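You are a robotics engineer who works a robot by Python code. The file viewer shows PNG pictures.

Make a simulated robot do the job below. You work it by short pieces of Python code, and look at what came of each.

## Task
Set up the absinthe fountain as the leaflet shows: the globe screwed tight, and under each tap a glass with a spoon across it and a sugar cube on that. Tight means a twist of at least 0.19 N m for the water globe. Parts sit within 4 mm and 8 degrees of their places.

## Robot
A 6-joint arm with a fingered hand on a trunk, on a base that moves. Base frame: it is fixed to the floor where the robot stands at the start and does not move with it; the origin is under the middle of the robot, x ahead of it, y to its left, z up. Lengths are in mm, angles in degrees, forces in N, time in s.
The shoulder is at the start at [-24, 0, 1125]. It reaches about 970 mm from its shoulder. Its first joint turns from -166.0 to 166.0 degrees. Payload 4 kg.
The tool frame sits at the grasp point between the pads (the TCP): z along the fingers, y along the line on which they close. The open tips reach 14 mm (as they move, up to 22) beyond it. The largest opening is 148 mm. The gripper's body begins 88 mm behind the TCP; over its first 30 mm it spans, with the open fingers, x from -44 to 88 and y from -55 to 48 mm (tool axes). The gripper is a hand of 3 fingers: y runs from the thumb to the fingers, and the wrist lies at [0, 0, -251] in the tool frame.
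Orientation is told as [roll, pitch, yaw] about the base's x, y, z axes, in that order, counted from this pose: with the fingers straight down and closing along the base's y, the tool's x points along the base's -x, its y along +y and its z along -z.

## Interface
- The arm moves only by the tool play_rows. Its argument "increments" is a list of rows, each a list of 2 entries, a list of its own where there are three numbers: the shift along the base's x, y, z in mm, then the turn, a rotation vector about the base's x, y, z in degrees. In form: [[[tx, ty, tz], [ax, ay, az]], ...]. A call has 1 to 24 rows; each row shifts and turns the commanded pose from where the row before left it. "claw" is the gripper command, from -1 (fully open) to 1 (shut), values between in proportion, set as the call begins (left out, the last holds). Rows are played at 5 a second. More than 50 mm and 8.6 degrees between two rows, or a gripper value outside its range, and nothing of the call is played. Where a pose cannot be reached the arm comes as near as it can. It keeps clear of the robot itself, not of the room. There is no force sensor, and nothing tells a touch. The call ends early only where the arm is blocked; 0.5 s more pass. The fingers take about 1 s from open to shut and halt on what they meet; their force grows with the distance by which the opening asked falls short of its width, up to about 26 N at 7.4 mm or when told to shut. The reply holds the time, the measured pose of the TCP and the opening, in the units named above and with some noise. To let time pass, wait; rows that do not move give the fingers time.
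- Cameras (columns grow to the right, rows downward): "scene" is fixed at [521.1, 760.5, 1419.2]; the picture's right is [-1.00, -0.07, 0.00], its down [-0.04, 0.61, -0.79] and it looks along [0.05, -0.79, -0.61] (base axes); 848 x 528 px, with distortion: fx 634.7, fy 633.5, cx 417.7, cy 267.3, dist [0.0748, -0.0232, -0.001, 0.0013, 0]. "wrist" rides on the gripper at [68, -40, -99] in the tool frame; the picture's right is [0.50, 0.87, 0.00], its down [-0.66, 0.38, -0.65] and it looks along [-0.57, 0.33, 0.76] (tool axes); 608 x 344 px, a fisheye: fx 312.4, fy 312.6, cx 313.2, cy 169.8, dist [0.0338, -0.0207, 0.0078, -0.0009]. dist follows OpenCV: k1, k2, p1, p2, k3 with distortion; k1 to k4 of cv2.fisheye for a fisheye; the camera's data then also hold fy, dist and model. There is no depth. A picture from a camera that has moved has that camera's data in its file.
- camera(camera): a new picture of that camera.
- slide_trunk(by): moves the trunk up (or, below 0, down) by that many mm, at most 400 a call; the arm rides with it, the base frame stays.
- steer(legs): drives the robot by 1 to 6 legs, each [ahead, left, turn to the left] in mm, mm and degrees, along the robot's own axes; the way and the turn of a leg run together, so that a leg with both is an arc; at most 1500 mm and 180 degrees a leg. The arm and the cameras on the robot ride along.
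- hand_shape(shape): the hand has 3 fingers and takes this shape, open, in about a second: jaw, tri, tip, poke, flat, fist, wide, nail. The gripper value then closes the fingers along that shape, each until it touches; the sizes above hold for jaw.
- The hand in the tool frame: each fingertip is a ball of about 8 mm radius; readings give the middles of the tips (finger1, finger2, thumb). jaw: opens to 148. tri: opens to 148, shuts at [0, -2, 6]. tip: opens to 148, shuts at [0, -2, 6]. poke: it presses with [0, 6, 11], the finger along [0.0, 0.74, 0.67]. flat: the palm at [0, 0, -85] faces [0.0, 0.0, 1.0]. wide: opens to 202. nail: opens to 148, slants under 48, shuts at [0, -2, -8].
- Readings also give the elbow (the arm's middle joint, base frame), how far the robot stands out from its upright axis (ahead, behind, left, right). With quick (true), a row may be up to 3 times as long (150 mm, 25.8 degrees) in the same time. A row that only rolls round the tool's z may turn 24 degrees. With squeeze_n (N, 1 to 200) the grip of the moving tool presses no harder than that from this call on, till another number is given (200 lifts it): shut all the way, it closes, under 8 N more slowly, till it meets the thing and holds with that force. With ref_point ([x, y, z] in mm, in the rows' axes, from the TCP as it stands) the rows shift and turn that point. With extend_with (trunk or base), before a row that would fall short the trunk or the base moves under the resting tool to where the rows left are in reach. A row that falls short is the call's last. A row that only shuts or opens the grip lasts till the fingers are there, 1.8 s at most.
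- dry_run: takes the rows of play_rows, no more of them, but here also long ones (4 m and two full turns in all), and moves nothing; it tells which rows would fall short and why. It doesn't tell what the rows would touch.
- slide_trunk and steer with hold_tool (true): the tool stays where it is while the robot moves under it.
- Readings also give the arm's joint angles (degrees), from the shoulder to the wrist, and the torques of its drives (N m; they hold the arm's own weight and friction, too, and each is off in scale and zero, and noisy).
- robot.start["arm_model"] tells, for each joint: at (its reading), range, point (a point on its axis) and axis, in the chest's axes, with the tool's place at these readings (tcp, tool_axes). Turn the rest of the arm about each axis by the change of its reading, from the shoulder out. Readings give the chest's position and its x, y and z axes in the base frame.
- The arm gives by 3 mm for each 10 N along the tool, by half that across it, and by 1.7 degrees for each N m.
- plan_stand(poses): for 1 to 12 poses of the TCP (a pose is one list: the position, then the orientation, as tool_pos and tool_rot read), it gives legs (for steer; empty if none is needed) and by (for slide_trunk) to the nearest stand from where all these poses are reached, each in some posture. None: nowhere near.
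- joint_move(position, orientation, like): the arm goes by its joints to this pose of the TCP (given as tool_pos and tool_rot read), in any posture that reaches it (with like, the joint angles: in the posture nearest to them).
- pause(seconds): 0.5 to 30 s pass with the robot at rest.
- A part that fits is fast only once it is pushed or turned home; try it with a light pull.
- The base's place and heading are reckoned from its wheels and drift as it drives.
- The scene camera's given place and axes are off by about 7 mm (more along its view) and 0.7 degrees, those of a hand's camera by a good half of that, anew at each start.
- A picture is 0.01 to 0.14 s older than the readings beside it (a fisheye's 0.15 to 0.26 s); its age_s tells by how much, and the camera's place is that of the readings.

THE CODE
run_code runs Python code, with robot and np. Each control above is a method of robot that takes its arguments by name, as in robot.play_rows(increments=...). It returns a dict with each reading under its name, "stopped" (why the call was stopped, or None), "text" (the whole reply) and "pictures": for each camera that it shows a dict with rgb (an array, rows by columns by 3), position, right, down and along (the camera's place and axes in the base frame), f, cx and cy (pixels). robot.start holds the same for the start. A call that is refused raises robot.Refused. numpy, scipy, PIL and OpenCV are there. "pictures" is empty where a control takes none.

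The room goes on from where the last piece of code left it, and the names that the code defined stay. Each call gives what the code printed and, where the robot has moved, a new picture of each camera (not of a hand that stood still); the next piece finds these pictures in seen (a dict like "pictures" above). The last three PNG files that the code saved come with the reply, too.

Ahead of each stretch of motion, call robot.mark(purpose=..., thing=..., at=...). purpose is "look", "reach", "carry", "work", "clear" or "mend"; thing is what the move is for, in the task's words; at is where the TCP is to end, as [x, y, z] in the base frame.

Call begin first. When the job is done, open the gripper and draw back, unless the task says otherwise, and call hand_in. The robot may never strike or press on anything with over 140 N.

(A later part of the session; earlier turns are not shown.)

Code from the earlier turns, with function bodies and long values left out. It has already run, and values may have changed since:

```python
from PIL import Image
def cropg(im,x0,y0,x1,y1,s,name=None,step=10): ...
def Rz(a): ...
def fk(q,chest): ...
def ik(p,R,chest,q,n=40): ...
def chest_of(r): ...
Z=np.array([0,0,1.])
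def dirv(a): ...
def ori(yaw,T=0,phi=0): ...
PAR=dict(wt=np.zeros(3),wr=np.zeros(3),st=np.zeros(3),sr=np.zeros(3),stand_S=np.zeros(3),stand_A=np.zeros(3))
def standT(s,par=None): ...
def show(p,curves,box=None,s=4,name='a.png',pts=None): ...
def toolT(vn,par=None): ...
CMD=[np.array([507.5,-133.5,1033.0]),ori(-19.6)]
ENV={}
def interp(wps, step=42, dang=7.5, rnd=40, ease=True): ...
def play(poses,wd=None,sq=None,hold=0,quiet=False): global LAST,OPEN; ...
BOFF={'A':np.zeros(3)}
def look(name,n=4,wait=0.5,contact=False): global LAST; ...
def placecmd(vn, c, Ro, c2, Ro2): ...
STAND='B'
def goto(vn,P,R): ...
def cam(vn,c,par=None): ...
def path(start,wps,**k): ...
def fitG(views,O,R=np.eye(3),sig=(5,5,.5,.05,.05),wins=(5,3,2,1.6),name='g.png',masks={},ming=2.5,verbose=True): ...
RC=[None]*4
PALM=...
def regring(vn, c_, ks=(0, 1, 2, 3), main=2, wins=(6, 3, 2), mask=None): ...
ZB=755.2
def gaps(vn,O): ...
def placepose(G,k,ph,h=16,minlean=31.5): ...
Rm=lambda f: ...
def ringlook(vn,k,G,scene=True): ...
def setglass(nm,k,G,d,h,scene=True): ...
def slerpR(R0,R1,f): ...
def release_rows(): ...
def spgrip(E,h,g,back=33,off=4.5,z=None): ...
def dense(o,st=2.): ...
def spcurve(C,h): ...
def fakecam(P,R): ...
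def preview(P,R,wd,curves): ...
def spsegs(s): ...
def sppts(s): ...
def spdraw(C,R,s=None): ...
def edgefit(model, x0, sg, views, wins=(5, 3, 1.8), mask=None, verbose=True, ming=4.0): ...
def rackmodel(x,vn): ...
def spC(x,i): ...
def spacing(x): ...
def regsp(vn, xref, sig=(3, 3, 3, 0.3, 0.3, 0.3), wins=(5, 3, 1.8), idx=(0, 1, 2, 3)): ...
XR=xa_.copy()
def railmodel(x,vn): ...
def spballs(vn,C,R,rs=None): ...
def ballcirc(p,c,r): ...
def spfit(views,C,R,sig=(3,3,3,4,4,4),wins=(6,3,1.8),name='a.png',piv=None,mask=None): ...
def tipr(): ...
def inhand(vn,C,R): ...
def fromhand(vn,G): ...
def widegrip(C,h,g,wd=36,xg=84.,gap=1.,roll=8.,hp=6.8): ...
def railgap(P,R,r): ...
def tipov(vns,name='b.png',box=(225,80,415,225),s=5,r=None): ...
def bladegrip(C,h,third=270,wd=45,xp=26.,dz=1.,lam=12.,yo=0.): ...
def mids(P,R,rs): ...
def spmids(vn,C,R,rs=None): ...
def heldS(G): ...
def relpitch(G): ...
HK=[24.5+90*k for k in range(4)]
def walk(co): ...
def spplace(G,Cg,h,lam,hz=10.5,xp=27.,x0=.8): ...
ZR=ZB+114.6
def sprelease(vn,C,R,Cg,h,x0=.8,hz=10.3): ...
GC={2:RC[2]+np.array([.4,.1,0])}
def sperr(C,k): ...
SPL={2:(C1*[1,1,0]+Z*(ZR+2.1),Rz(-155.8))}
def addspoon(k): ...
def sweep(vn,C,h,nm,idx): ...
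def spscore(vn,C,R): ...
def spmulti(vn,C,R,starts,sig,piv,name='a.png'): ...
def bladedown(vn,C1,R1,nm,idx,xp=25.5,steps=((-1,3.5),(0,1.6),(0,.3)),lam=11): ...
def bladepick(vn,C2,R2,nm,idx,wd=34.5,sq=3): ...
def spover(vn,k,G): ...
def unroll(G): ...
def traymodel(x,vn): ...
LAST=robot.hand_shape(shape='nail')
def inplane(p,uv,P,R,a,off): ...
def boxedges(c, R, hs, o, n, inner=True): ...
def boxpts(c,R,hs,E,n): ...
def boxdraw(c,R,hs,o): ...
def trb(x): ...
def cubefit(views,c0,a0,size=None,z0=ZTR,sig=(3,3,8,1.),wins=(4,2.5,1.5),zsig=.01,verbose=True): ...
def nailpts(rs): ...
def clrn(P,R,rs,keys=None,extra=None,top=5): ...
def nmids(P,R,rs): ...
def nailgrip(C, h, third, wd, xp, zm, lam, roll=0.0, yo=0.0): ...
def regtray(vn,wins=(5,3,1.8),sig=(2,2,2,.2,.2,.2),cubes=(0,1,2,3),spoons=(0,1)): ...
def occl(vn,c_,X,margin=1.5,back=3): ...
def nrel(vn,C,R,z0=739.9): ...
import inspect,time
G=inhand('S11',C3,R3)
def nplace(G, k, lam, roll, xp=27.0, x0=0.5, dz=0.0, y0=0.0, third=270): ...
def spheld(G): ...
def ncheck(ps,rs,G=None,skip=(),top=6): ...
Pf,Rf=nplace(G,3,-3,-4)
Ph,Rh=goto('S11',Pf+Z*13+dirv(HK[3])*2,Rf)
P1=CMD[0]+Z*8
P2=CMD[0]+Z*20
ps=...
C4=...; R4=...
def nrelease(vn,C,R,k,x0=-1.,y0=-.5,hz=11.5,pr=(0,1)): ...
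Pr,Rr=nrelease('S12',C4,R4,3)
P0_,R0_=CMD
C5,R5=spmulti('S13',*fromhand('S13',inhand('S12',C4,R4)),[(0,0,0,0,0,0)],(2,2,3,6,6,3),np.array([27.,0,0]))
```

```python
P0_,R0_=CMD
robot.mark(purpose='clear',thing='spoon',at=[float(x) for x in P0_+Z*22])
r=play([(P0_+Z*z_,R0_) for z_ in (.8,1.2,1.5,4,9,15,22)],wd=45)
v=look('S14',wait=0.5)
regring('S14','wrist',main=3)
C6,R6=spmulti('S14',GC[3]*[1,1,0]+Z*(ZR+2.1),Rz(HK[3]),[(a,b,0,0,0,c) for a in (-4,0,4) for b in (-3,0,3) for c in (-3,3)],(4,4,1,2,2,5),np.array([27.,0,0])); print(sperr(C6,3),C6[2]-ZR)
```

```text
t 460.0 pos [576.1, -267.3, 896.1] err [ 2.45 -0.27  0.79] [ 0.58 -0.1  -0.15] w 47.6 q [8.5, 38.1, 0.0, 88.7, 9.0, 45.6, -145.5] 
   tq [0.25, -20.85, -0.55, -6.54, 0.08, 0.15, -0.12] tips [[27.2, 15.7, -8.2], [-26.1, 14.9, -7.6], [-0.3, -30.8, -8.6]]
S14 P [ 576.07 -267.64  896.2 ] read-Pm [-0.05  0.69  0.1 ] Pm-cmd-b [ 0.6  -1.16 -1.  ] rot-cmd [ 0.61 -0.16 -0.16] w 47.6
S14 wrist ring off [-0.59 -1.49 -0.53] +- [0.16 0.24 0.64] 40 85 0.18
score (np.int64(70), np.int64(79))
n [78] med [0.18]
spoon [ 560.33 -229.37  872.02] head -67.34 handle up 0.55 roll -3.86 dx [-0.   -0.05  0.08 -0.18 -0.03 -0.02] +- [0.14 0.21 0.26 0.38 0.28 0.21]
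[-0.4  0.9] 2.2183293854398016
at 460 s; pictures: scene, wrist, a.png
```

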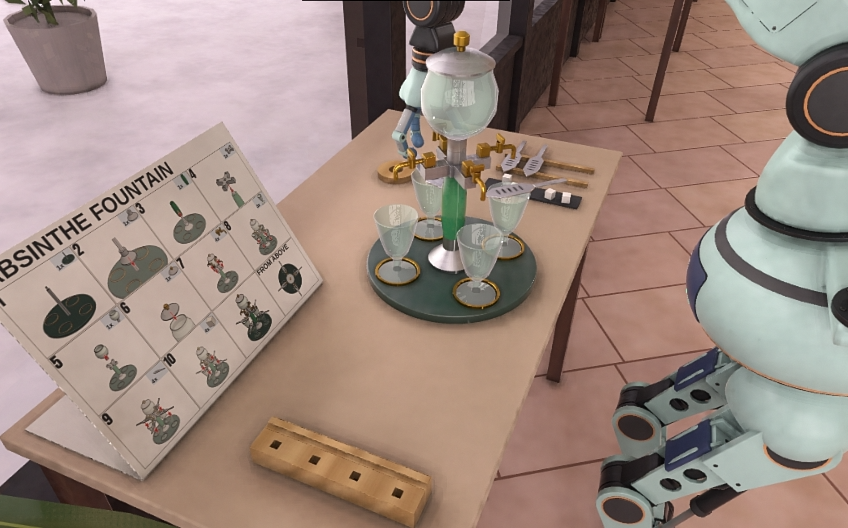

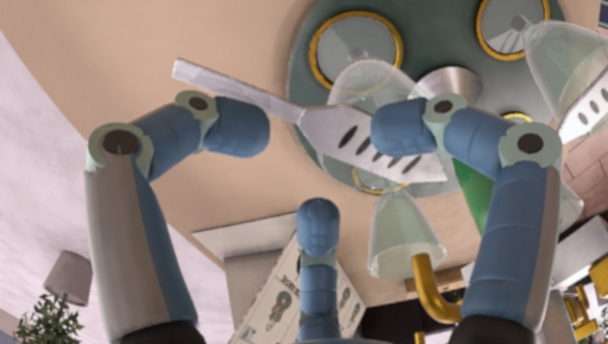

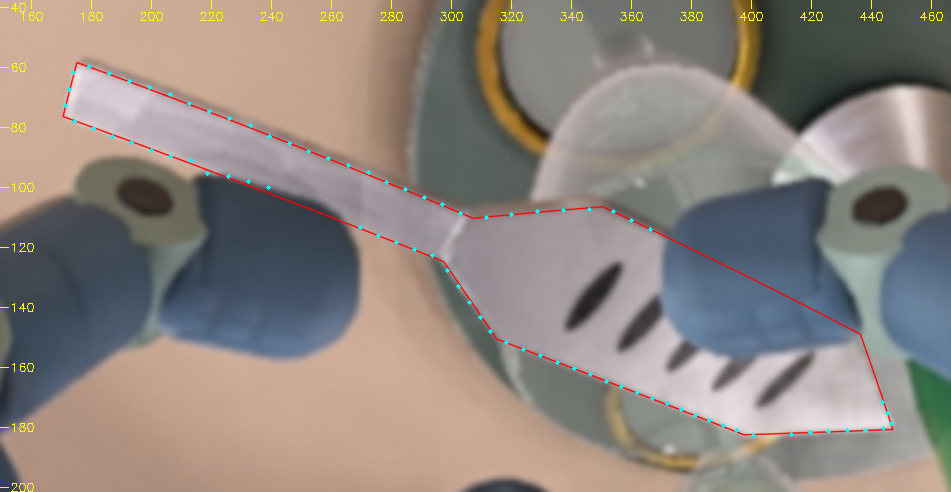

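```python
C7,R7=spfit([('S14','wrist',1)],C6*[1,1,0]+Z*(ZR+2.1),Rz(-67.3),sig=(3,3,.4,.1,.1,3),wins=(3,1.8),piv=np.array([27.,0,0])); print(sperr(C7,3))
SPL[3]=(C7,R7); addspoon(3)
print(SPL[2]); print(XR); print(ENV['spoons'],ENV['rails'])
```

```text
n [70] med [0.33]
spoon [ 559.96 -229.8   871.72] head -66.53 handle up -0.02 roll -0.04 dx [ 0.25 -0.14 -0.19 -0.04  0.02  0.77] +- [0.12 0.21 0.26 0.1  0.1  0.1 ]
[-0.1  0.3]
(array([ 428.09, -182.05,  871.9 ]), array([[-0.91,  0.41,  0.  ],
       [-0.41, -0.91, -0.  ],
       [-0.  ,  0.  ,  1.  ]]))
[ 751.6   395.64 -518.66  250.24  348.75 -501.37  250.14  301.77 -484.08  250.06  254.8  -466.83  250.1   -23.1    32.29   48.1   110.31   16.35    4.96    0.     -0.35]
(<function sd_box at 0x7f897f3fc220>, array([ 361., -540.,  746.]), array([[ 0.94,  0.34,  0.  ],
       [-0.34,  0.94,  0.  ],
       [ 0.  ,  0.  ,  1.  ]]), array([45., 82.,  6.])) (<function sd_box at 0x7f897f3fc220>, array([ 321.92, -501.76,  745.  ]), array([[ 0.94,  0.34,  0.  ],
       [-0.34,  0.94, -0.  ],
       [-0.  ,  0.  ,  1.  ]]), array([100. ,  37.5,   4.6]))
at 460 s; pictures: a.png
```

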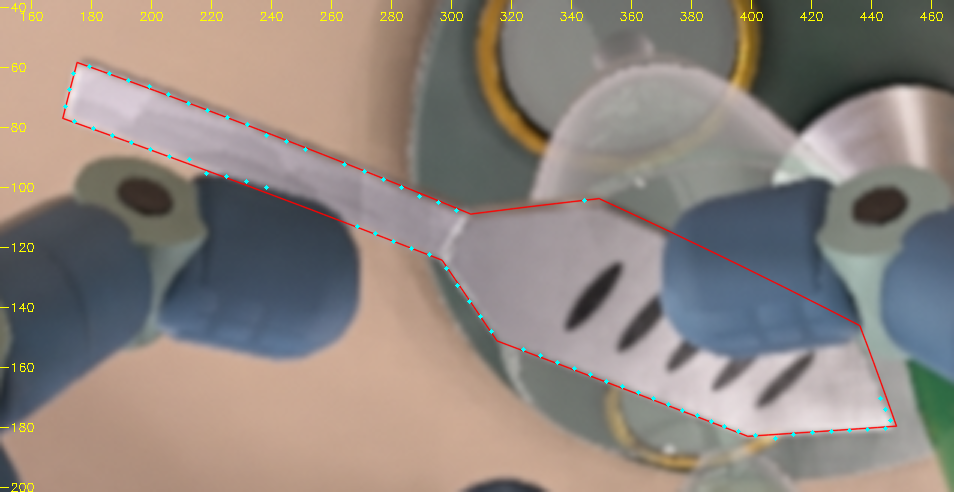

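```python
v=look('S15',n=8,wait=0)
regring('S15','wrist',main=3)
C6,R6=spmulti('S15',C7,R7,[(0,0,0,r_,0,0) for r_ in (-4,0,4)],(4,4,1,3,2,5),np.array([27.,0,0])); print(sperr(C6,3),C6[2]-ZR)
O_,Ro_=fitG([('S15','wrist',1)],RC[3]*[1,1,0]+Z*(ZB+.5),sig=(1.5,1.5,.3,2,2),wins=(4,3,1.8),name='b.png'); print(O_-RC[3],Ro_)
p=cam('S15','wrist'); Image.fromarray(cropg(p['rgb'],270,0,480,220,6)).save('c.png')
```

```text
S15 P [ 576.07 -267.64  896.2 ] read-Pm [-0.05  0.69  0.1 ] Pm-cmd-b [ 0.6  -1.16 -1.  ] rot-cmd [ 0.61 -0.16 -0.16] w 47.6
S15 wrist ring off [-0.61 -1.5  -0.52] +- [0.16 0.24 0.64] 39 85 0.18
score (np.int64(69), np.int64(79))
n [78] med [0.2]
spoon [ 560.38 -229.39  871.96] head -67.3 handle up 0.46 roll -3.82 dx [-0.03 -0.05  0.07  0.04 -0.07 -0.04] +- [0.14 0.21 0.27 0.39 0.29 0.22]
[-0.3  0.9] 2.1622223702280507
glass [ 559.04 -231.23  755.87] tilt [-1.19  0.25] dx [-0.67  0.56  0.15 -1.19  0.25] +- [0.13 0.19 0.26 0.18 0.16] n [128] med [0.35]
[-0.98 -0.89  1.87] [[ 1.   -0.    0.  ]
 [-0.    1.    0.02]
 [-0.   -0.02  1.  ]]
at 460 s; pictures: a.png, b.png, c.png
```

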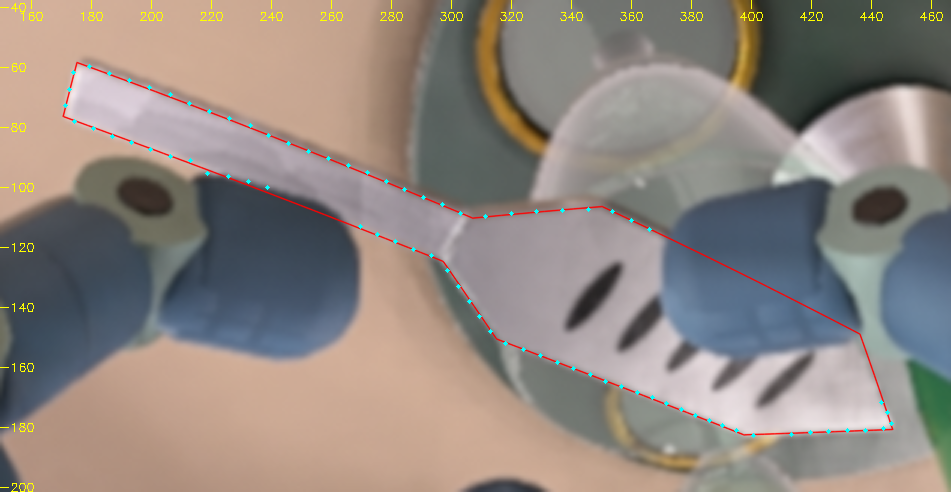

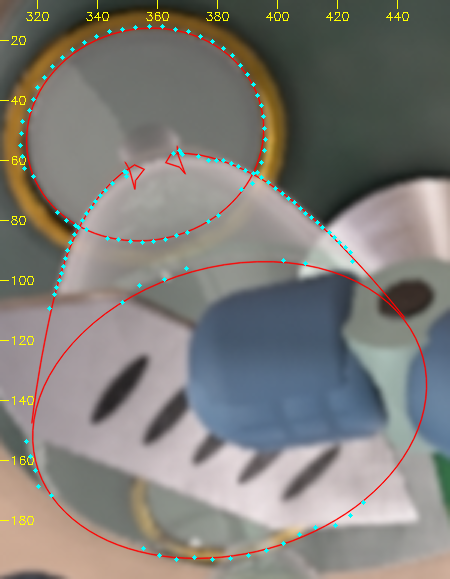

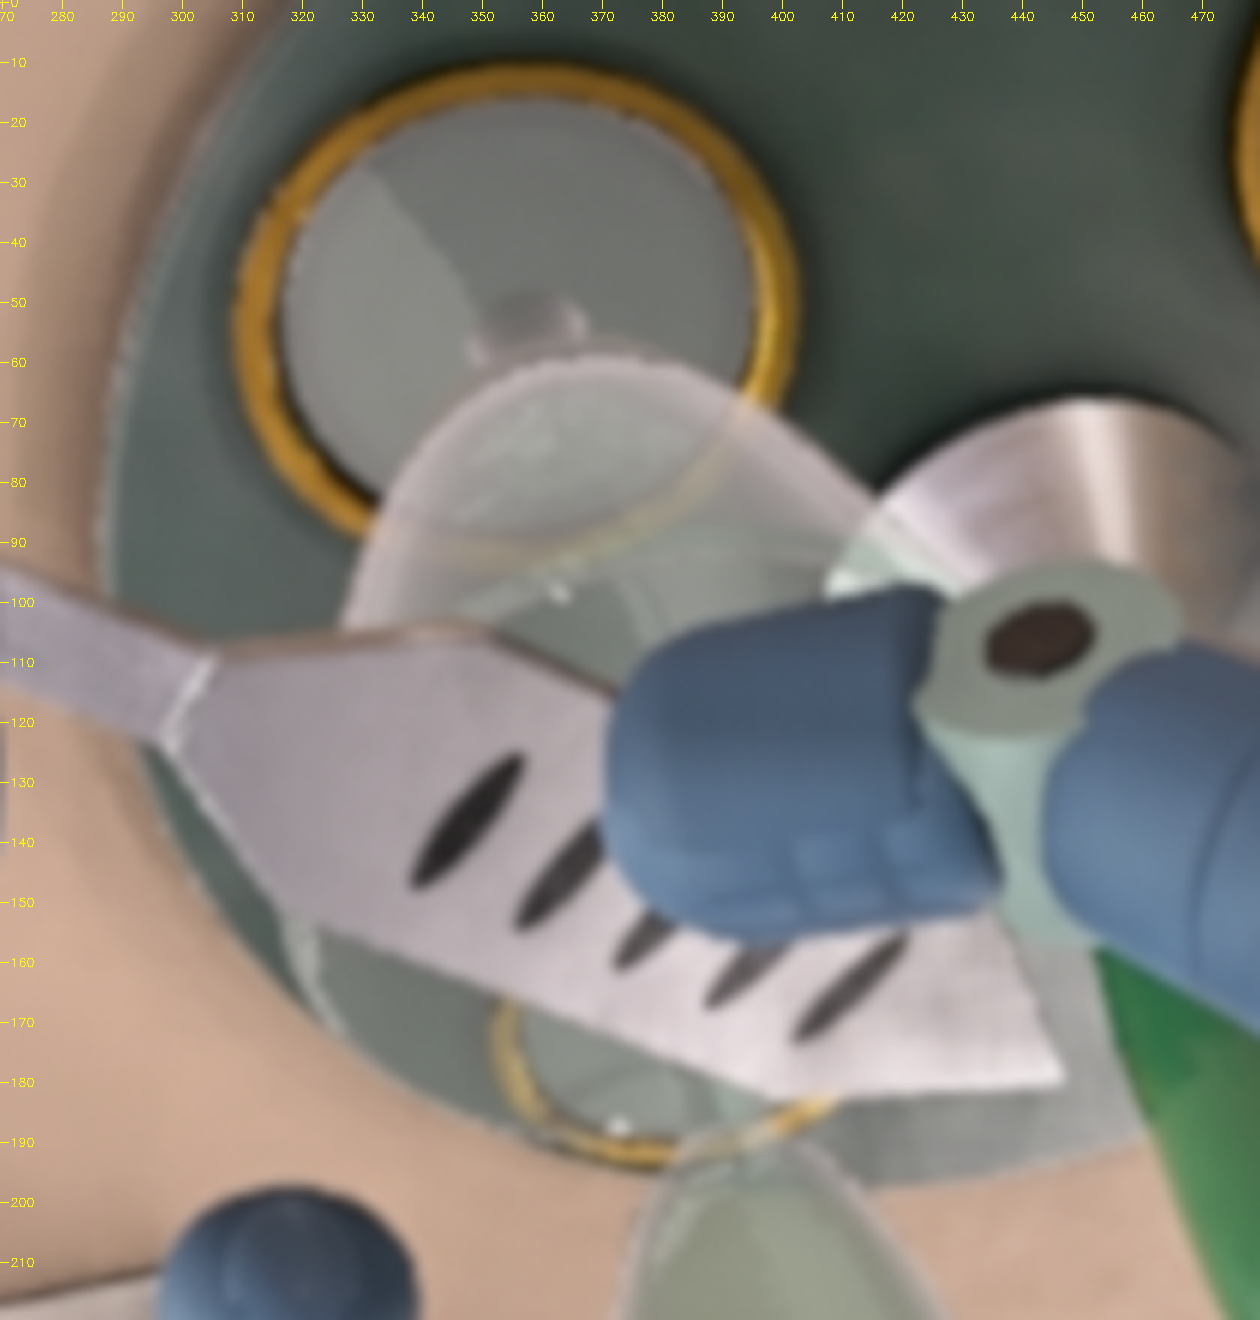

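```python
SPL[3]=((C6+C7)/2*[1,1,0]+Z*(ZR+2.1),Rz(-66.9)); addspoon(3)
Cs,hs=spC(XR,1)
Pg,Rg=nailgrip(Cs,hs,270,44,24,758.3,7,0,yo=-1.5); print(Pg)
Ph=Pg+Z*14-BOFF[STAND]-np.array([-.9,-1.2,.6]); Rh=Rg
P0_,R0_=CMD
ps=interp([(P0_+[-8,-28,10],slerpR(R0_,Rh,.05)),(np.array([470,-420,880.]),slerpR(R0_,Rh,.55)),(Ph+[12,12,40],Rh),(Ph,Rh)],step=44,dang=7.5,rnd=40)
ncheck(ps,[30]*3); print(np.array([p_[0] for p_ in ps]).round(0))
```

```text
[ 333.8  -538.35  752.19]
n 11 ikerr 0.0 qend [  40.   54.    0.   87.   -1.   29. -128.] maxdq [4. 4. 0. 2. 1. 3. 3.] min|J6| 29.0 nH 324
  clear [('spoons', (8.6, 10, 23)), ('rails', (11.0, 10, 11)), ('table', (21.2, 10, 11)), ('sh3', (28.8, 0, 35)), ('sb3', (31.1, 0, 23)), ('t3', (31.7, 0, 19))]
[[ 567. -288.  902.]
 [ 546. -321.  900.]
 [ 521. -354.  893.]
 [ 496. -386.  887.]
 [ 470. -417.  878.]
 [ 442. -443.  863.]
 [ 414. -467.  846.]
 [ 385. -491.  828.]
 [ 356. -516.  811.]
 [ 338. -532.  781.]
 [ 333. -537.  764.]]
at 460 s; pictures: none, as the robot has not moved
```

```python
robot.mark(purpose='reach',thing='spoon',at=[float(x) for x in Ph])
r=play(ps,wd=44)
v=look('S16',n=8,wait=0.5); print(LAST['fingertips'])
regsp('S16',XR,idx=(0,1)); 
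C1,R1=spmulti('S16',Cs,Rz(hs),[(0,0,0,0,0,0)],(2,2,1,2,2,2),np.array([27.,0,0]),name=None); nrel('S16',Cs,Rz(hs),751.6)
p=cam('S16','wrist'); c0_,h0_=spC(XR,0)
show(p,spdraw(Cs,Rz(hs))+spdraw(c0_,Rz(h0_)),box=[100,0,560,344],s=3,name='a.png');
```

```text
t 463.2 pos [334.7, -538.3, 765.9] err [ 2.   -0.95  1.91] [ 0.34 -0.23 -0.14] w 43.0 q [39.8, 54.0, 0.0, 86.5, -0.3, 29.3, -128.7] 
   tq [1.36, -22.76, -0.24, -5.95, -0.11, -0.06, -0.08] tips [[26.0, 15.1, -8.2], [-26.1, 14.9, -7.6], [0.3, -29.8, -8.3]]
S16 P [ 334.61 -538.35  765.58] read-Pm [0.42 0.67 0.42] Pm-cmd-b [-0.12 -1.72 -0.01] rot-cmd [ 0.23 -0.31 -0.13] w 43.0
[[26.0, 15.1, -8.2], [-26.1, 14.9, -7.6], [0.3, -29.8, -8.3]]
n [143] med [0.18]
S16 view off [-0.99 -1.68  0.87  0.14  0.11  0.06] +- [0.11 0.14 0.22 0.12 0.14 0.09]
score (np.int64(75), np.int64(84))
n [80] med [0.14]
spoon [ 348.77 -501.35  751.58] head -109.97 handle up 0.06 roll -0.58 dx [ 0.01  0.01 -0.01 -0.03  0.02  0.02] +- [0.14 0.12 0.2  0.43 0.25 0.15]
middles, level frame [[24.7, -27.6, 21.0], [24.7, 24.5, 21.1], [69.3, -1.6, 26.2]] read, spoon frame [[24.7, -27.6, 21.2], [24.9, 24.5, 20.7], [69.2, -1.9, 26.5]]
at 464 s; pictures: scene, wrist, a.png
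```

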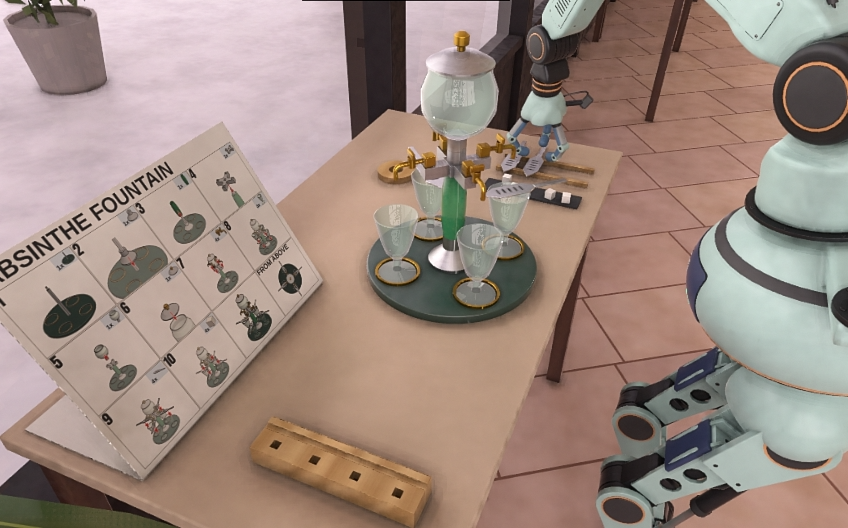

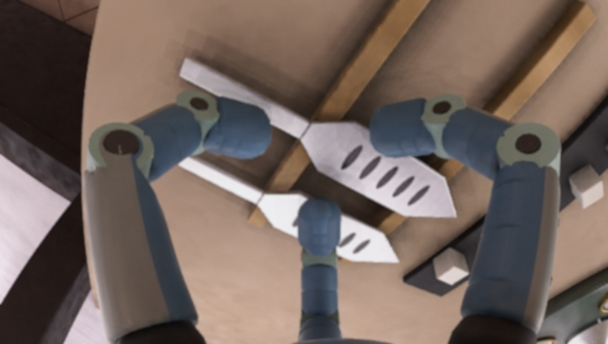

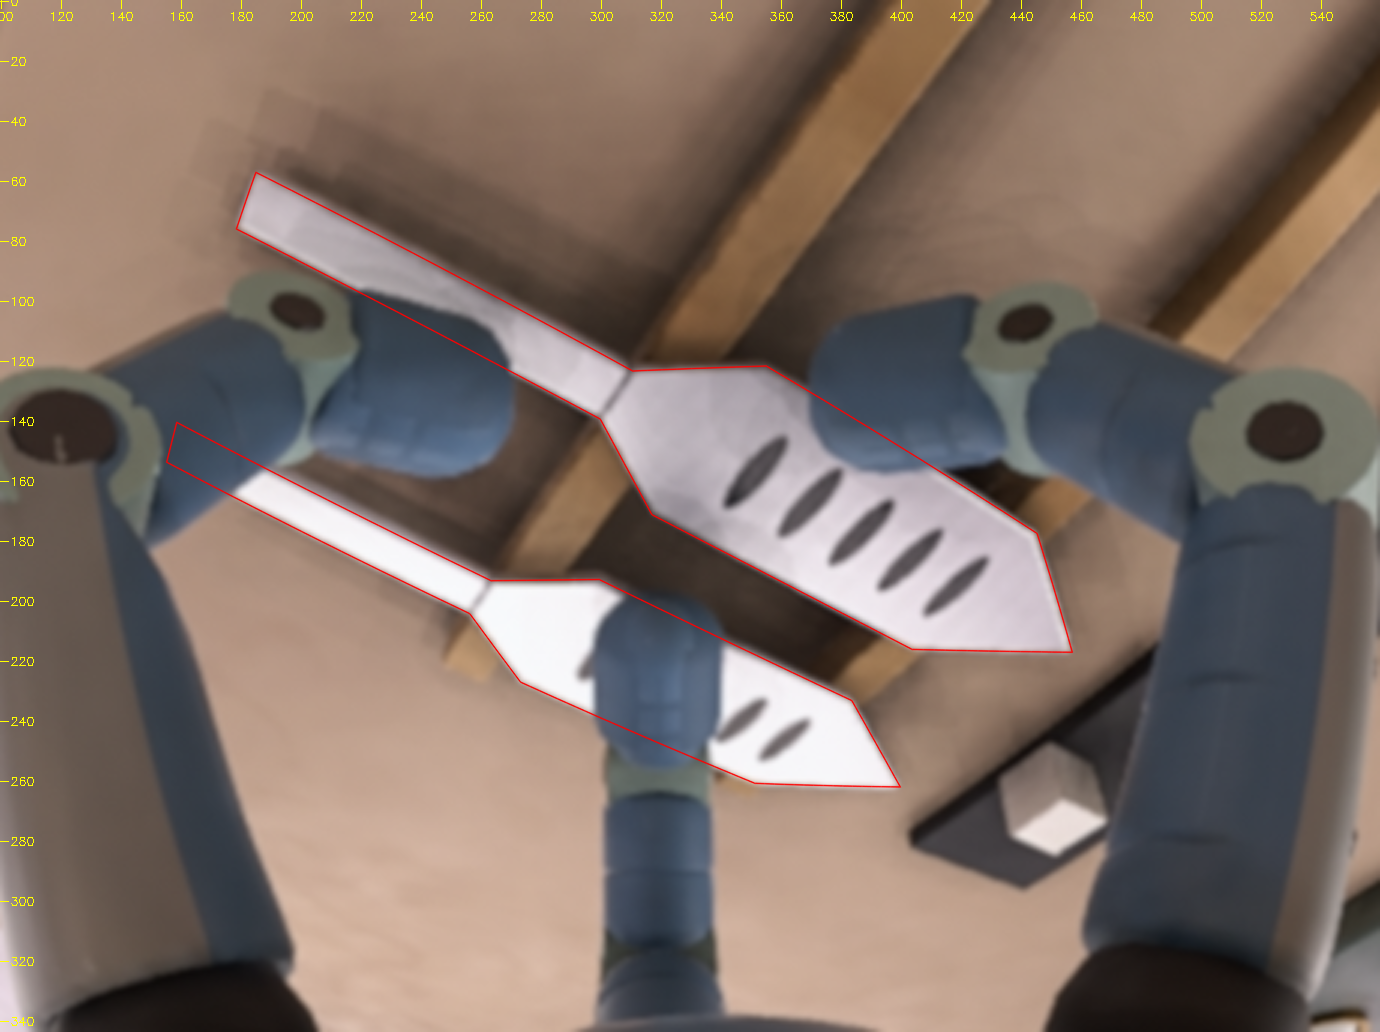

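```python
Pg,Rg=nailgrip(Cs,hs,270,44,24,758.3,7,0,yo=-.9)
Pc,Rc=goto('S16',Pg,Rg); P0_,R0_=CMD
robot.mark(purpose='reach',thing='spoon',at=[float(x) for x in Pc])
r=play([(P0_+(Pc-P0_)*np.array([a,a,b]),slerpR(R0_,Rc,a)) for a,b in((.7,.42),(1,.75),(1,.92),(1,1))])
v=look('S17',n=8,wait=0.5); print(LAST['fingertips'])
regsp('S17',XR,idx=(0,1)); nrel('S17',Cs,Rz(hs),751.6)
p=cam('S17','wrist')
show(p,spdraw(Cs,Rz(hs))+spdraw(c0_,Rz(h0_)),box=[100,0,560,344],s=3,name='a.png');
```

```text
t 464.7 pos [334.8, -536.8, 750.2] err [1.25 0.09 0.48] [ 0.24 -0.57 -0.23] w 43.0 q [39.4, 55.4, 0.0, 86.6, -1.0, 27.3, -127.7] 
   tq [1.64, -22.66, 0.1, -5.6, 0.06, -0.14, -0.13] tips [[26.0, 15.1, -8.2], [-25.6, 15.0, -7.3], [0.3, -29.8, -8.3]]
S17 P [ 335.27 -537.3   750.94] read-Pm [-0.35  0.65 -0.47] Pm-cmd-b [-0.41 -0.87 -0.55] rot-cmd [ 0.16 -0.59 -0.17] w 43.0
[[26.0, 15.1, -8.2], [-25.6, 15.0, -7.3], [0.3, -29.8, -8.3]]
n [134] med [0.21]
S17 view off [-1.61 -0.95  0.99  0.08  0.1   0.09] +- [0.13 0.13 0.19 0.11 0.12 0.11]
middles, level frame [[23.0, -28.2, 6.3], [23.2, 23.6, 6.6], [67.5, -2.2, 11.9]] read, spoon frame [[22.9, -28.1, 6.5], [23.1, 23.5, 5.9], [67.5, -2.5, 12.2]]
at 465 s; pictures: scene, wrist, a.png
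```

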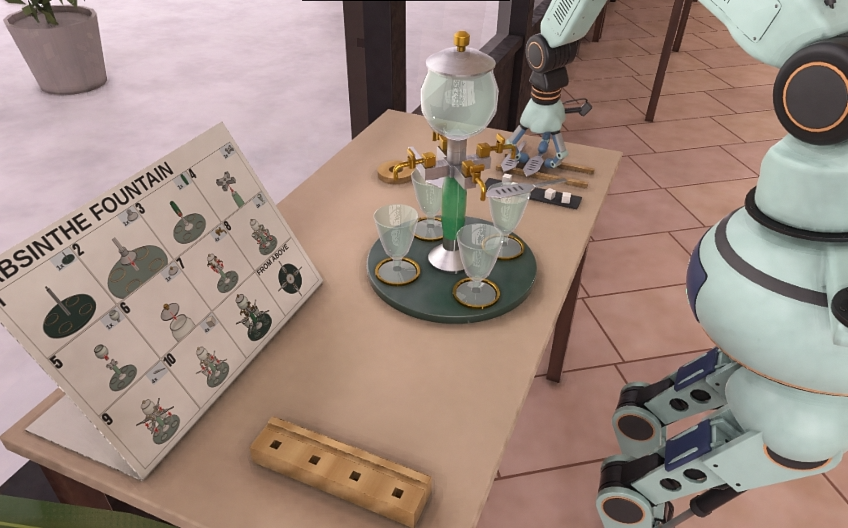

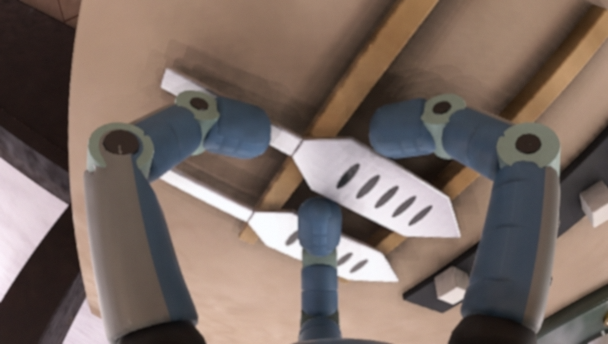

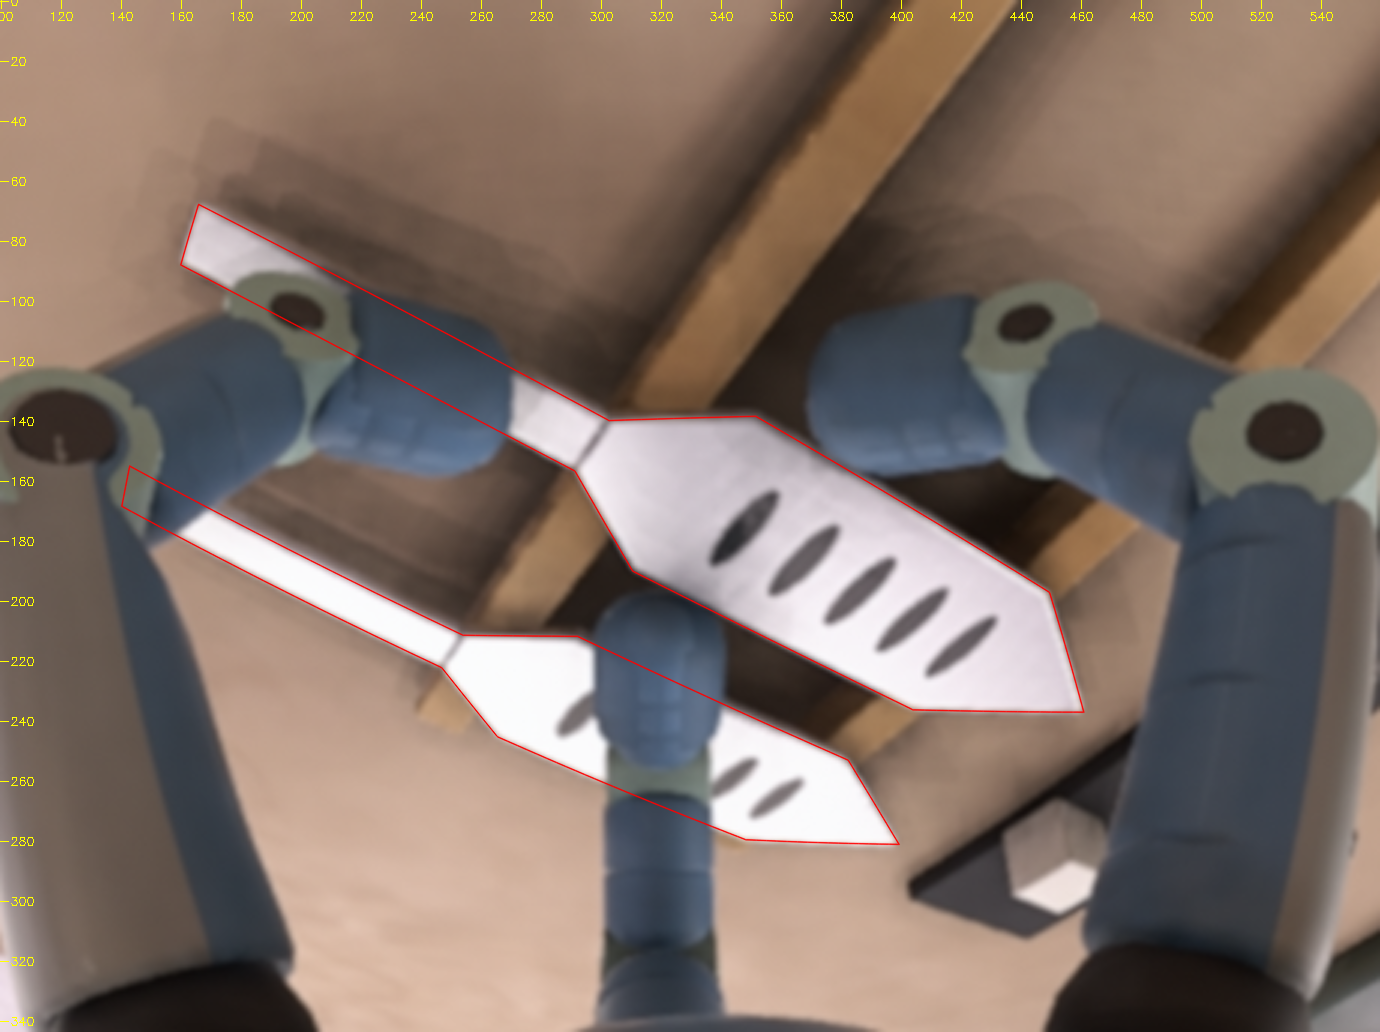

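```python
r=play([tuple(CMD)],wd=22,sq=5,hold=1); print(LAST['fingertips'])
if 25<LAST['width']<40:
    P0_,R0_=CMD
    robot.mark(purpose='carry',thing='spoon',at=[float(x) for x in P0_+Z*16])
    r=play([(P0_+Z*z_,R0_) for z_ in (3,9,16)])
v=look('S18',n=6,wait=0.5); print(LAST['fingertips'])
regsp('S18',XR,idx=(0,))
G=inhand('S17',Cs,Rz(hs))
C2,R2=spmulti('S18',*fromhand('S18',G),[(dx,-2,dz,r_,0,0) for dx in (0,2) for dz in (0,-2) for r_ in (-5,0,5)],(3,3,3,6,6,3),np.array([27.,0,0])); nrel('S18',C2,R2,751.6)
```

```text
t 470.6 pos [334.8, -536.9, 750.2] err [ 1.25 -0.01  0.48] [ 0.24 -0.57 -0.23] w 30.8 q [39.4, 55.4, 0.0, 86.6, -1.0, 27.3, -127.7] 
   tq [1.79, -22.86, -0.27, -5.63, 0.0, 0.01, -0.12] tips [[21.1, 9.8, -9.2], [-22.4, 10.9, -8.5], [-0.1, -20.3, -9.6]]
[[21.1, 9.8, -9.2], [-22.4, 10.9, -8.5], [-0.1, -20.3, -9.6]]
t 471.7 pos [336.3, -536.8, 766.5] err [2.75 0.09 0.78] [ 0.01 -0.6  -0.13] w 30.8 q [39.5, 53.4, 0.0, 87.7, -1.0, 28.2, -127.8] 
   tq [1.75, -21.99, -0.34, -6.6, 0.01, 0.04, -0.13] tips [[21.1, 9.8, -9.2], [-22.6, 11.0, -7.5], [-0.1, -20.3, -9.6]]
S18 P [ 335.31 -536.83  766.96] read-Pm [ 1.1  -0.11 -0.5 ] Pm-cmd-b [-0.35 -0.21 -0.52] rot-cmd [ 0.23 -0.49 -0.16] w 30.8
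[[21.1, 9.8, -9.2], [-22.6, 11.0, -7.5], [-0.1, -20.3, -9.6]]
n [51] med [0.21]
S18 view off [-2.07 -0.81  0.7  -0.1  -0.1   0.04] +- [0.44 0.35 0.61 0.21 0.27 0.22]
score (np.int64(54), np.int64(67))
n [64] med [0.16]
spoon [ 346.55 -503.16  766.87] head -110.79 handle up 2.55 roll -0.39 dx [-0.02 -0.06 -0.01  0.35 -0.08 -0.08] +- [0.18 0.13 0.19 0.41 0.27 0.19]
middles, level frame [[23.8, -21.0, 22.4], [22.3, 20.8, 22.6], [55.2, -0.4, 26.5]] read, spoon frame [[25.9, -22.0, 7.2], [24.2, 21.7, 6.1], [55.5, -0.4, 10.4]]
at 472 s; pictures: scene, wrist, a.png
```

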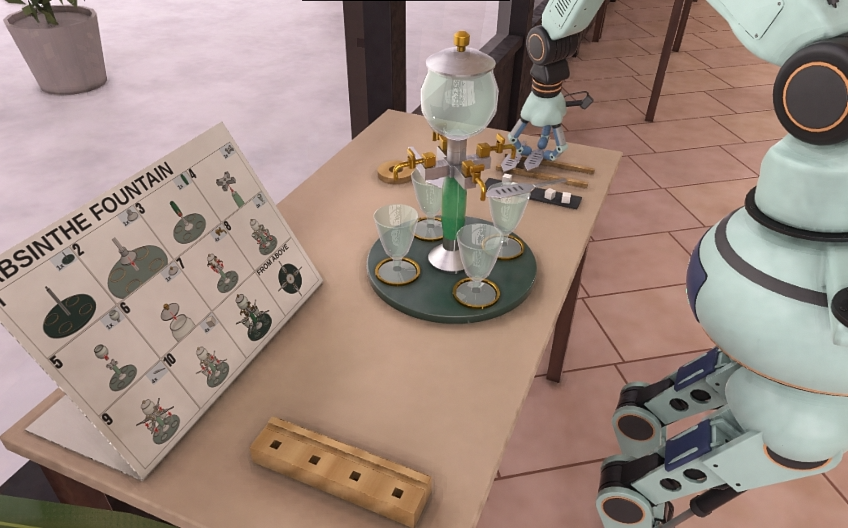

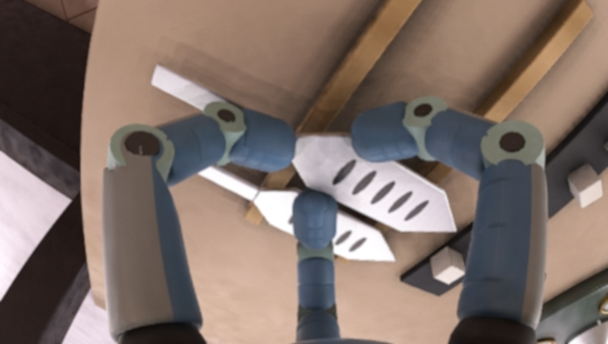

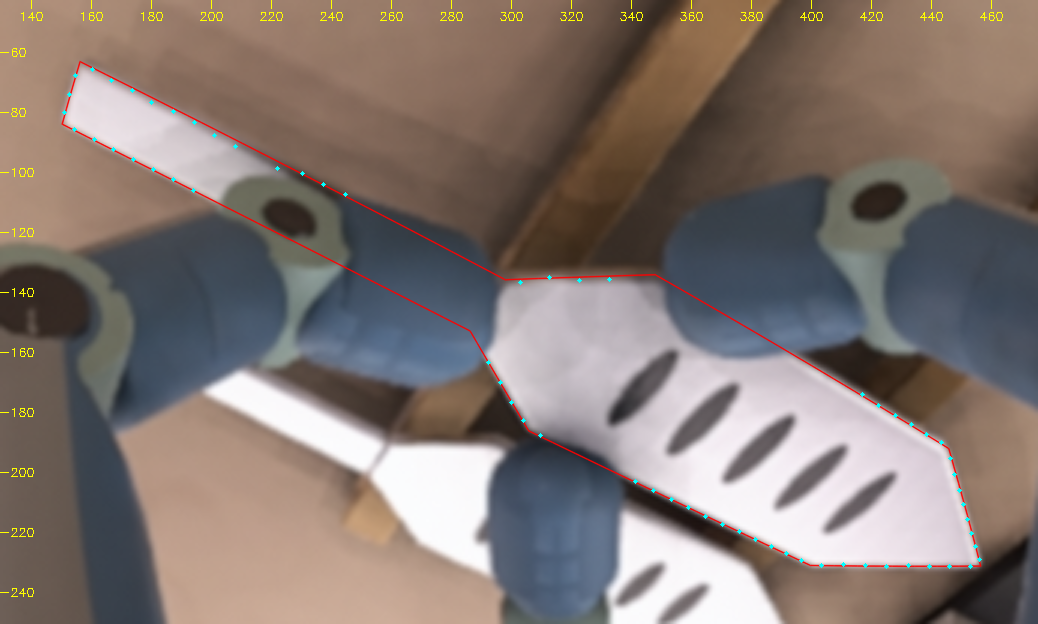

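```python
G0=inhand('S18',C2,R2); time.sleep(1.5)
v=look('S19',n=6,wait=0.5); PAR['e_S19']=PAR['e_S18'].copy(); print(LAST['fingertips'])
C2,R2=spmulti('S19',*fromhand('S19',G0),[(0,0,0,0,0,0)],(3,3,3,6,6,3),np.array([27.,0,0]),name=None); nrel('S19',C2,R2,751.6)
G=inhand('S19',C2,R2); GC[1]=RC[1].copy(); GC[0]=RC[0].copy()
for lam in (0,-2,-4,-6):
    for roll in (0,-4):
        P_,R_=nplace(G,1,lam,roll,dz=1); Rs_=R_@G[1]; C_=P_+R_@G[0]
        print(lam,roll,'pitch',np.degrees(np.arcsin(Rs_[2,0])).round(1),'roll',np.degrees(np.arcsin(Rs_[2,1])).round(1),'corner z',[float((C_+Rs_@[31.5,y,-2]-Z*ZR)[2].round(1)) for y in(-16,16)],clrn(P_,R_,[24]*3,('t1','globe','g1'),top=2))
print(ENV['table'])
```

```text
S19 P [ 335.31 -536.83  766.96] read-Pm [ 1.1  -0.11 -0.5 ] Pm-cmd-b [-0.35 -0.2  -0.52] rot-cmd [ 0.23 -0.49 -0.15] w 30.8
[[21.1, 9.8, -9.2], [-22.6, 11.0, -7.5], [-0.1, -20.3, -9.6]]
score (np.int64(52), np.int64(67))
n [65] med [0.16]
spoon [ 346.53 -503.14  766.89] head -110.78 handle up 2.56 roll -0.41 dx [ 0.01 -0.03 -0.    0.09 -0.01 -0.02] +- [0.18 0.13 0.19 0.42 0.26 0.19]
middles, level frame [[23.8, -21.0, 22.4], [22.3, 20.9, 22.6], [55.2, -0.4, 26.5]] read, spoon frame [[25.9, -22.0, 7.2], [24.2, 21.7, 6.1], [55.5, -0.4, 10.3]]
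0 0 pitch -4.5 roll -1.0 corner z [2.8, 2.2] [(-1.7, 't1', 112), (0.3, 'g1', 11)]
0 -4 pitch -4.6 roll 3.0 corner z [3.2, 4.9] [(0.2, 'g1', 11), (0.2, 't1', 120)]
-2 0 pitch -6.5 roll -1.0 corner z [2.5, 2.0] [(0.0, 't1', 112), (0.3, 'g1', 11)]
-2 -4 pitch -6.6 roll 3.0 corner z [2.9, 4.6] [(0.2, 'g1', 11), (1.9, 't1', 120)]
-4 0 pitch -8.5 roll -1.0 corner z [2.3, 1.7] [(0.4, 'g1', 11), (2.2, 't1', 112)]
-4 -4 pitch -8.6 roll 3.0 corner z [2.7, 4.4] [(0.3, 'g1', 11), (4.1, 't1', 120)]
-6 0 pitch -10.5 roll -1.0 corner z [2.1, 1.5] [(0.4, 'g1', 11), (4.6, 't1', 108)]
-6 -4 pitch -10.6 roll 2.9 corner z [2.5, 4.1] [(0.3, 'g1', 11), (6.4, 't1', 120)]
(<function sd_box at 0x7f897f3fc220>, array([ 610.68, -174.99,  719.4 ]), array([[ 0.94,  0.34,  0.  ],
       [-0.34,  0.94, -0.  ],
       [-0.  ,  0.  ,  1.  ]]), array([303., 572.,  20.]))
at 473 s; pictures: scene, wrist
```

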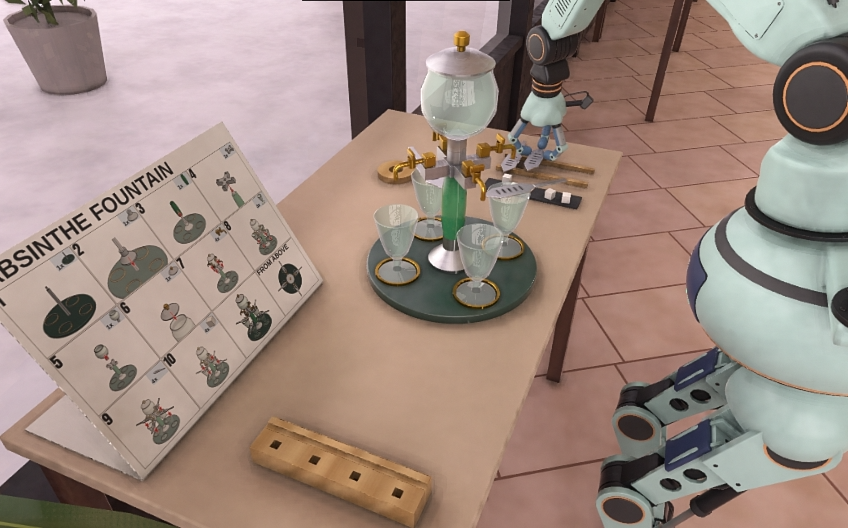

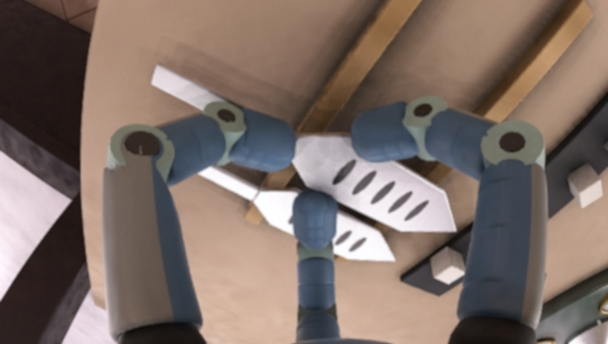

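```python
Pf,Rf=nplace(G,1,-5.5,0,dz=1); print(Pf)
Ph,Rh=Pf+Z*13+dirv(HK[1])*1.5-BOFF[STAND],Rf
P0_,R0_=CMD
wps=[(P0_+[-2,12,45],ori(338,6,65)),(np.array([318,-370,893.]),ori(318,3,0)),(np.array([316,-210,903.]),ori(285,6,340)),(np.array([343,-60,903.]),ori(248,6,340)),(np.array([418,15,900.]),ori(216,5,60)),(Ph,Rh)]
ps=interp(wps,step=42,dang=7.5,rnd=50)
qs=ncheck(ps,[24]*3,G,skip=('spoons','rails'),top=8); print(np.c_[np.array([p_[0] for p_ in ps]),qs[1:]].round(0))
```

```text
[461.6  -15.89 871.99]
n 22 ikerr 0.0 qend [-24.  22.   0. 127. -21.  23.  88.] maxdq [ 6.  5.  0.  7.  4.  3. 15.] min|J6| 23.0 nH 413
  clear [('g1', (13.4, 21, 11)), ('t1', (16.8, 21, 112)), ('crossB', (24.3, 20, 351)), ('sh2', (27.1, 9, 23)), ('sb2', (29.2, 9, 346)), ('g2', (31.7, 11, 345)), ('t2', (32.3, 10, 351)), ('col', (33.4, 21, 351))]
[[ 333. -531.  788.   39.   50.    0.   89.   -1.   30. -127.]
 [ 330. -509.  819.   39.   45.    0.   94.   -0.   32. -124.]
 [ 327. -473.  838.   38.   40.    0.  101.    0.   32. -119.]
 [ 324. -437.  857.   36.   35.    0.  107.    1.   32. -113.]
 [ 321. -401.  876.   35.   30.    0.  112.    2.   32. -108.]
 [ 319. -365.  889.   32.   26.    0.  118.    3.   32. -101.]
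 [ 317. -329.  896.   29.   23.    0.  123.    2.   31.  -90.]
 [ 317. -293.  898.   26.   20.    0.  127.    1.   30.  -79.]
 [ 317. -258.  900.   22.   18.    0.  131.    1.   29.  -67.]
 [ 317. -223.  902.   18.   15.    0.  134.    1.   29.  -55.]
 [ 320. -191.  903.   13.   14.    0.  137.    1.   28.  -43.]
 [ 325. -160.  903.    8.   13.    0.  139.    1.   27.  -31.]
 [ 330. -130.  903.    2.   12.    0.  140.    0.   26.  -18.]
 [ 336. -101.  903.   -3.   12.    0.  141.   -0.   26.   -4.]
 [ 343.  -73.  903.   -9.   12.    0.  141.   -0.   26.    9.]
 [ 355.  -50.  903.  -14.   12.    0.  140.   -2.   25.   23.]
 [ 370.  -33.  902.  -18.   13.    0.  138.   -6.   25.   38.]
 [ 387.  -16.  901.  -22.   15.    0.  136.  -10.   26.   52.]
 [ 404.    1.  901.  -26.   17.    0.  133.  -13.   27.   66.]
 [ 423.    7.  897.  -27.   19.    0.  130.  -16.   28.   77.]
 [ 448.   -6.  888.  -25.   21.    0.  128.  -19.   25.   85.]
 [ 459.  -15.  883.  -24.   22.    0.  127.  -21.   23.   88.]]
at 473 s; pictures: none, as the robot has not moved
```

```python
wps=[(P0_+[-2,12,45],ori(338,6,65)),(np.array([320,-370,893.]),ori(318,3,0)),(np.array([324,-210,903.]),ori(285,6,340)),(np.array([353,-60,903.]),ori(248,6,340)),(np.array([420,15,900.]),ori(216,5,60)),(Ph,Rh)]
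ps=interp(wps,step=42,dang=7.5,rnd=50)
qs=ncheck(ps,[24]*3,G,skip=('spoons','rails'),top=4); print(qs[:,3].max())
assert qs[:,3].max()<140.2
robot.mark(purpose='carry',thing='spoon',at=[float(x) for x in Ph])
r=play(ps)
v=look('S20',n=6,wait=0.5); print(LAST['fingertips'])
regring('S20','wrist',main=1); regring('S20','scene',main=1)
C4,R4=spmulti('S20',*fromhand('S20',G),[(0,0,0,r_,a,0) for a in (-3,0,3) for r_ in (-6,0,6)],(2,2,3,6,6,3),np.array([27.,0,0])); nrel('S20',C4,R4,ZR); print(sperr(C4,1))
O_,_=fitG([('S20','wrist',1),('S20','scene',1)],RC[1]*[1,1,0]+Z*(ZB+.5),sig=(1.5,1.5,.3,.05,.05),wins=(3,1.8),name='b.png'); print('glass off',O_-RC[1])
```

```text
n 22 ikerr 0.0 qend [-24.  22.   0. 127. -21.  23.  88.] maxdq [ 5.  5.  0.  7.  4.  3. 14.] min|J6| 23.0 nH 413
  clear [('g1', (13.4, 21, 11)), ('t1', (16.8, 21, 112)), ('crossB', (24.3, 20, 351)), ('sh2', (26.6, 8, 11))]
139.33906896360827
t 477.6 pos [462.2, -15.0, 885.1] err [ 3.23 -0.28  1.71] [-0.49  0.1  -0.27] w 30.4 q [-24.2, 22.0, 0.0, 127.0, -22.1, 23.7, 89.4] 
   tq [-1.33, -15.41, -0.59, -4.77, 0.03, 0.05, -0.18] tips [[21.1, 9.8, -9.2], [-22.6, 11.0, -7.5], [-0.1, -20.3, -9.6]]
S20 P [461.34 -15.49 885.02] read-Pm [0.5  1.   0.17] Pm-cmd-b [ 0.52 -1.38  0.05] rot-cmd [-0.55 -0.02 -0.25] w 30.4
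[[21.1, 9.8, -9.2], [-22.6, 11.0, -7.5], [-0.1, -20.3, -9.6]]
S20 wrist ring off [ 0.61 -0.24  0.22] +- [0.12 0.24 0.6 ] 43 88 0.12
S20 scene ring off [ 0.52  0.71 -0.02] +- [0.21 0.44 0.29] 68 192 0.12
score (np.int64(41), np.int64(62))
n [50] med [0.15]
spoon [475.8  -47.53 893.17] head 114.7 handle up -9.74 roll -1.84 dx [-0.02 -0.03  0.05 -0.21  0.04  0.01] +- [0.19 0.16 0.21 0.49 0.29 0.2 ]
middles, level frame [[25.6, -20.7, 24.5], [24.3, 21.2, 24.8], [57.1, -0.3, 21.3]] read, spoon frame [[26.8, -21.9, 6.1], [25.3, 21.9, 5.8], [56.6, -0.5, 9.2]]
[ 1.  -0.4]
glass [476.22 -48.25 755.61] tilt [0.02 0.02] dx [ 0.41  0.35 -0.09  0.02  0.02] +- [0.1  0.19 0.26 0.05 0.05] n [122, 148] med [0.56, 0.31]
glass off [0.38 0.38 1.61]
at 478 s; pictures: scene, wrist, a.png, b.png
```

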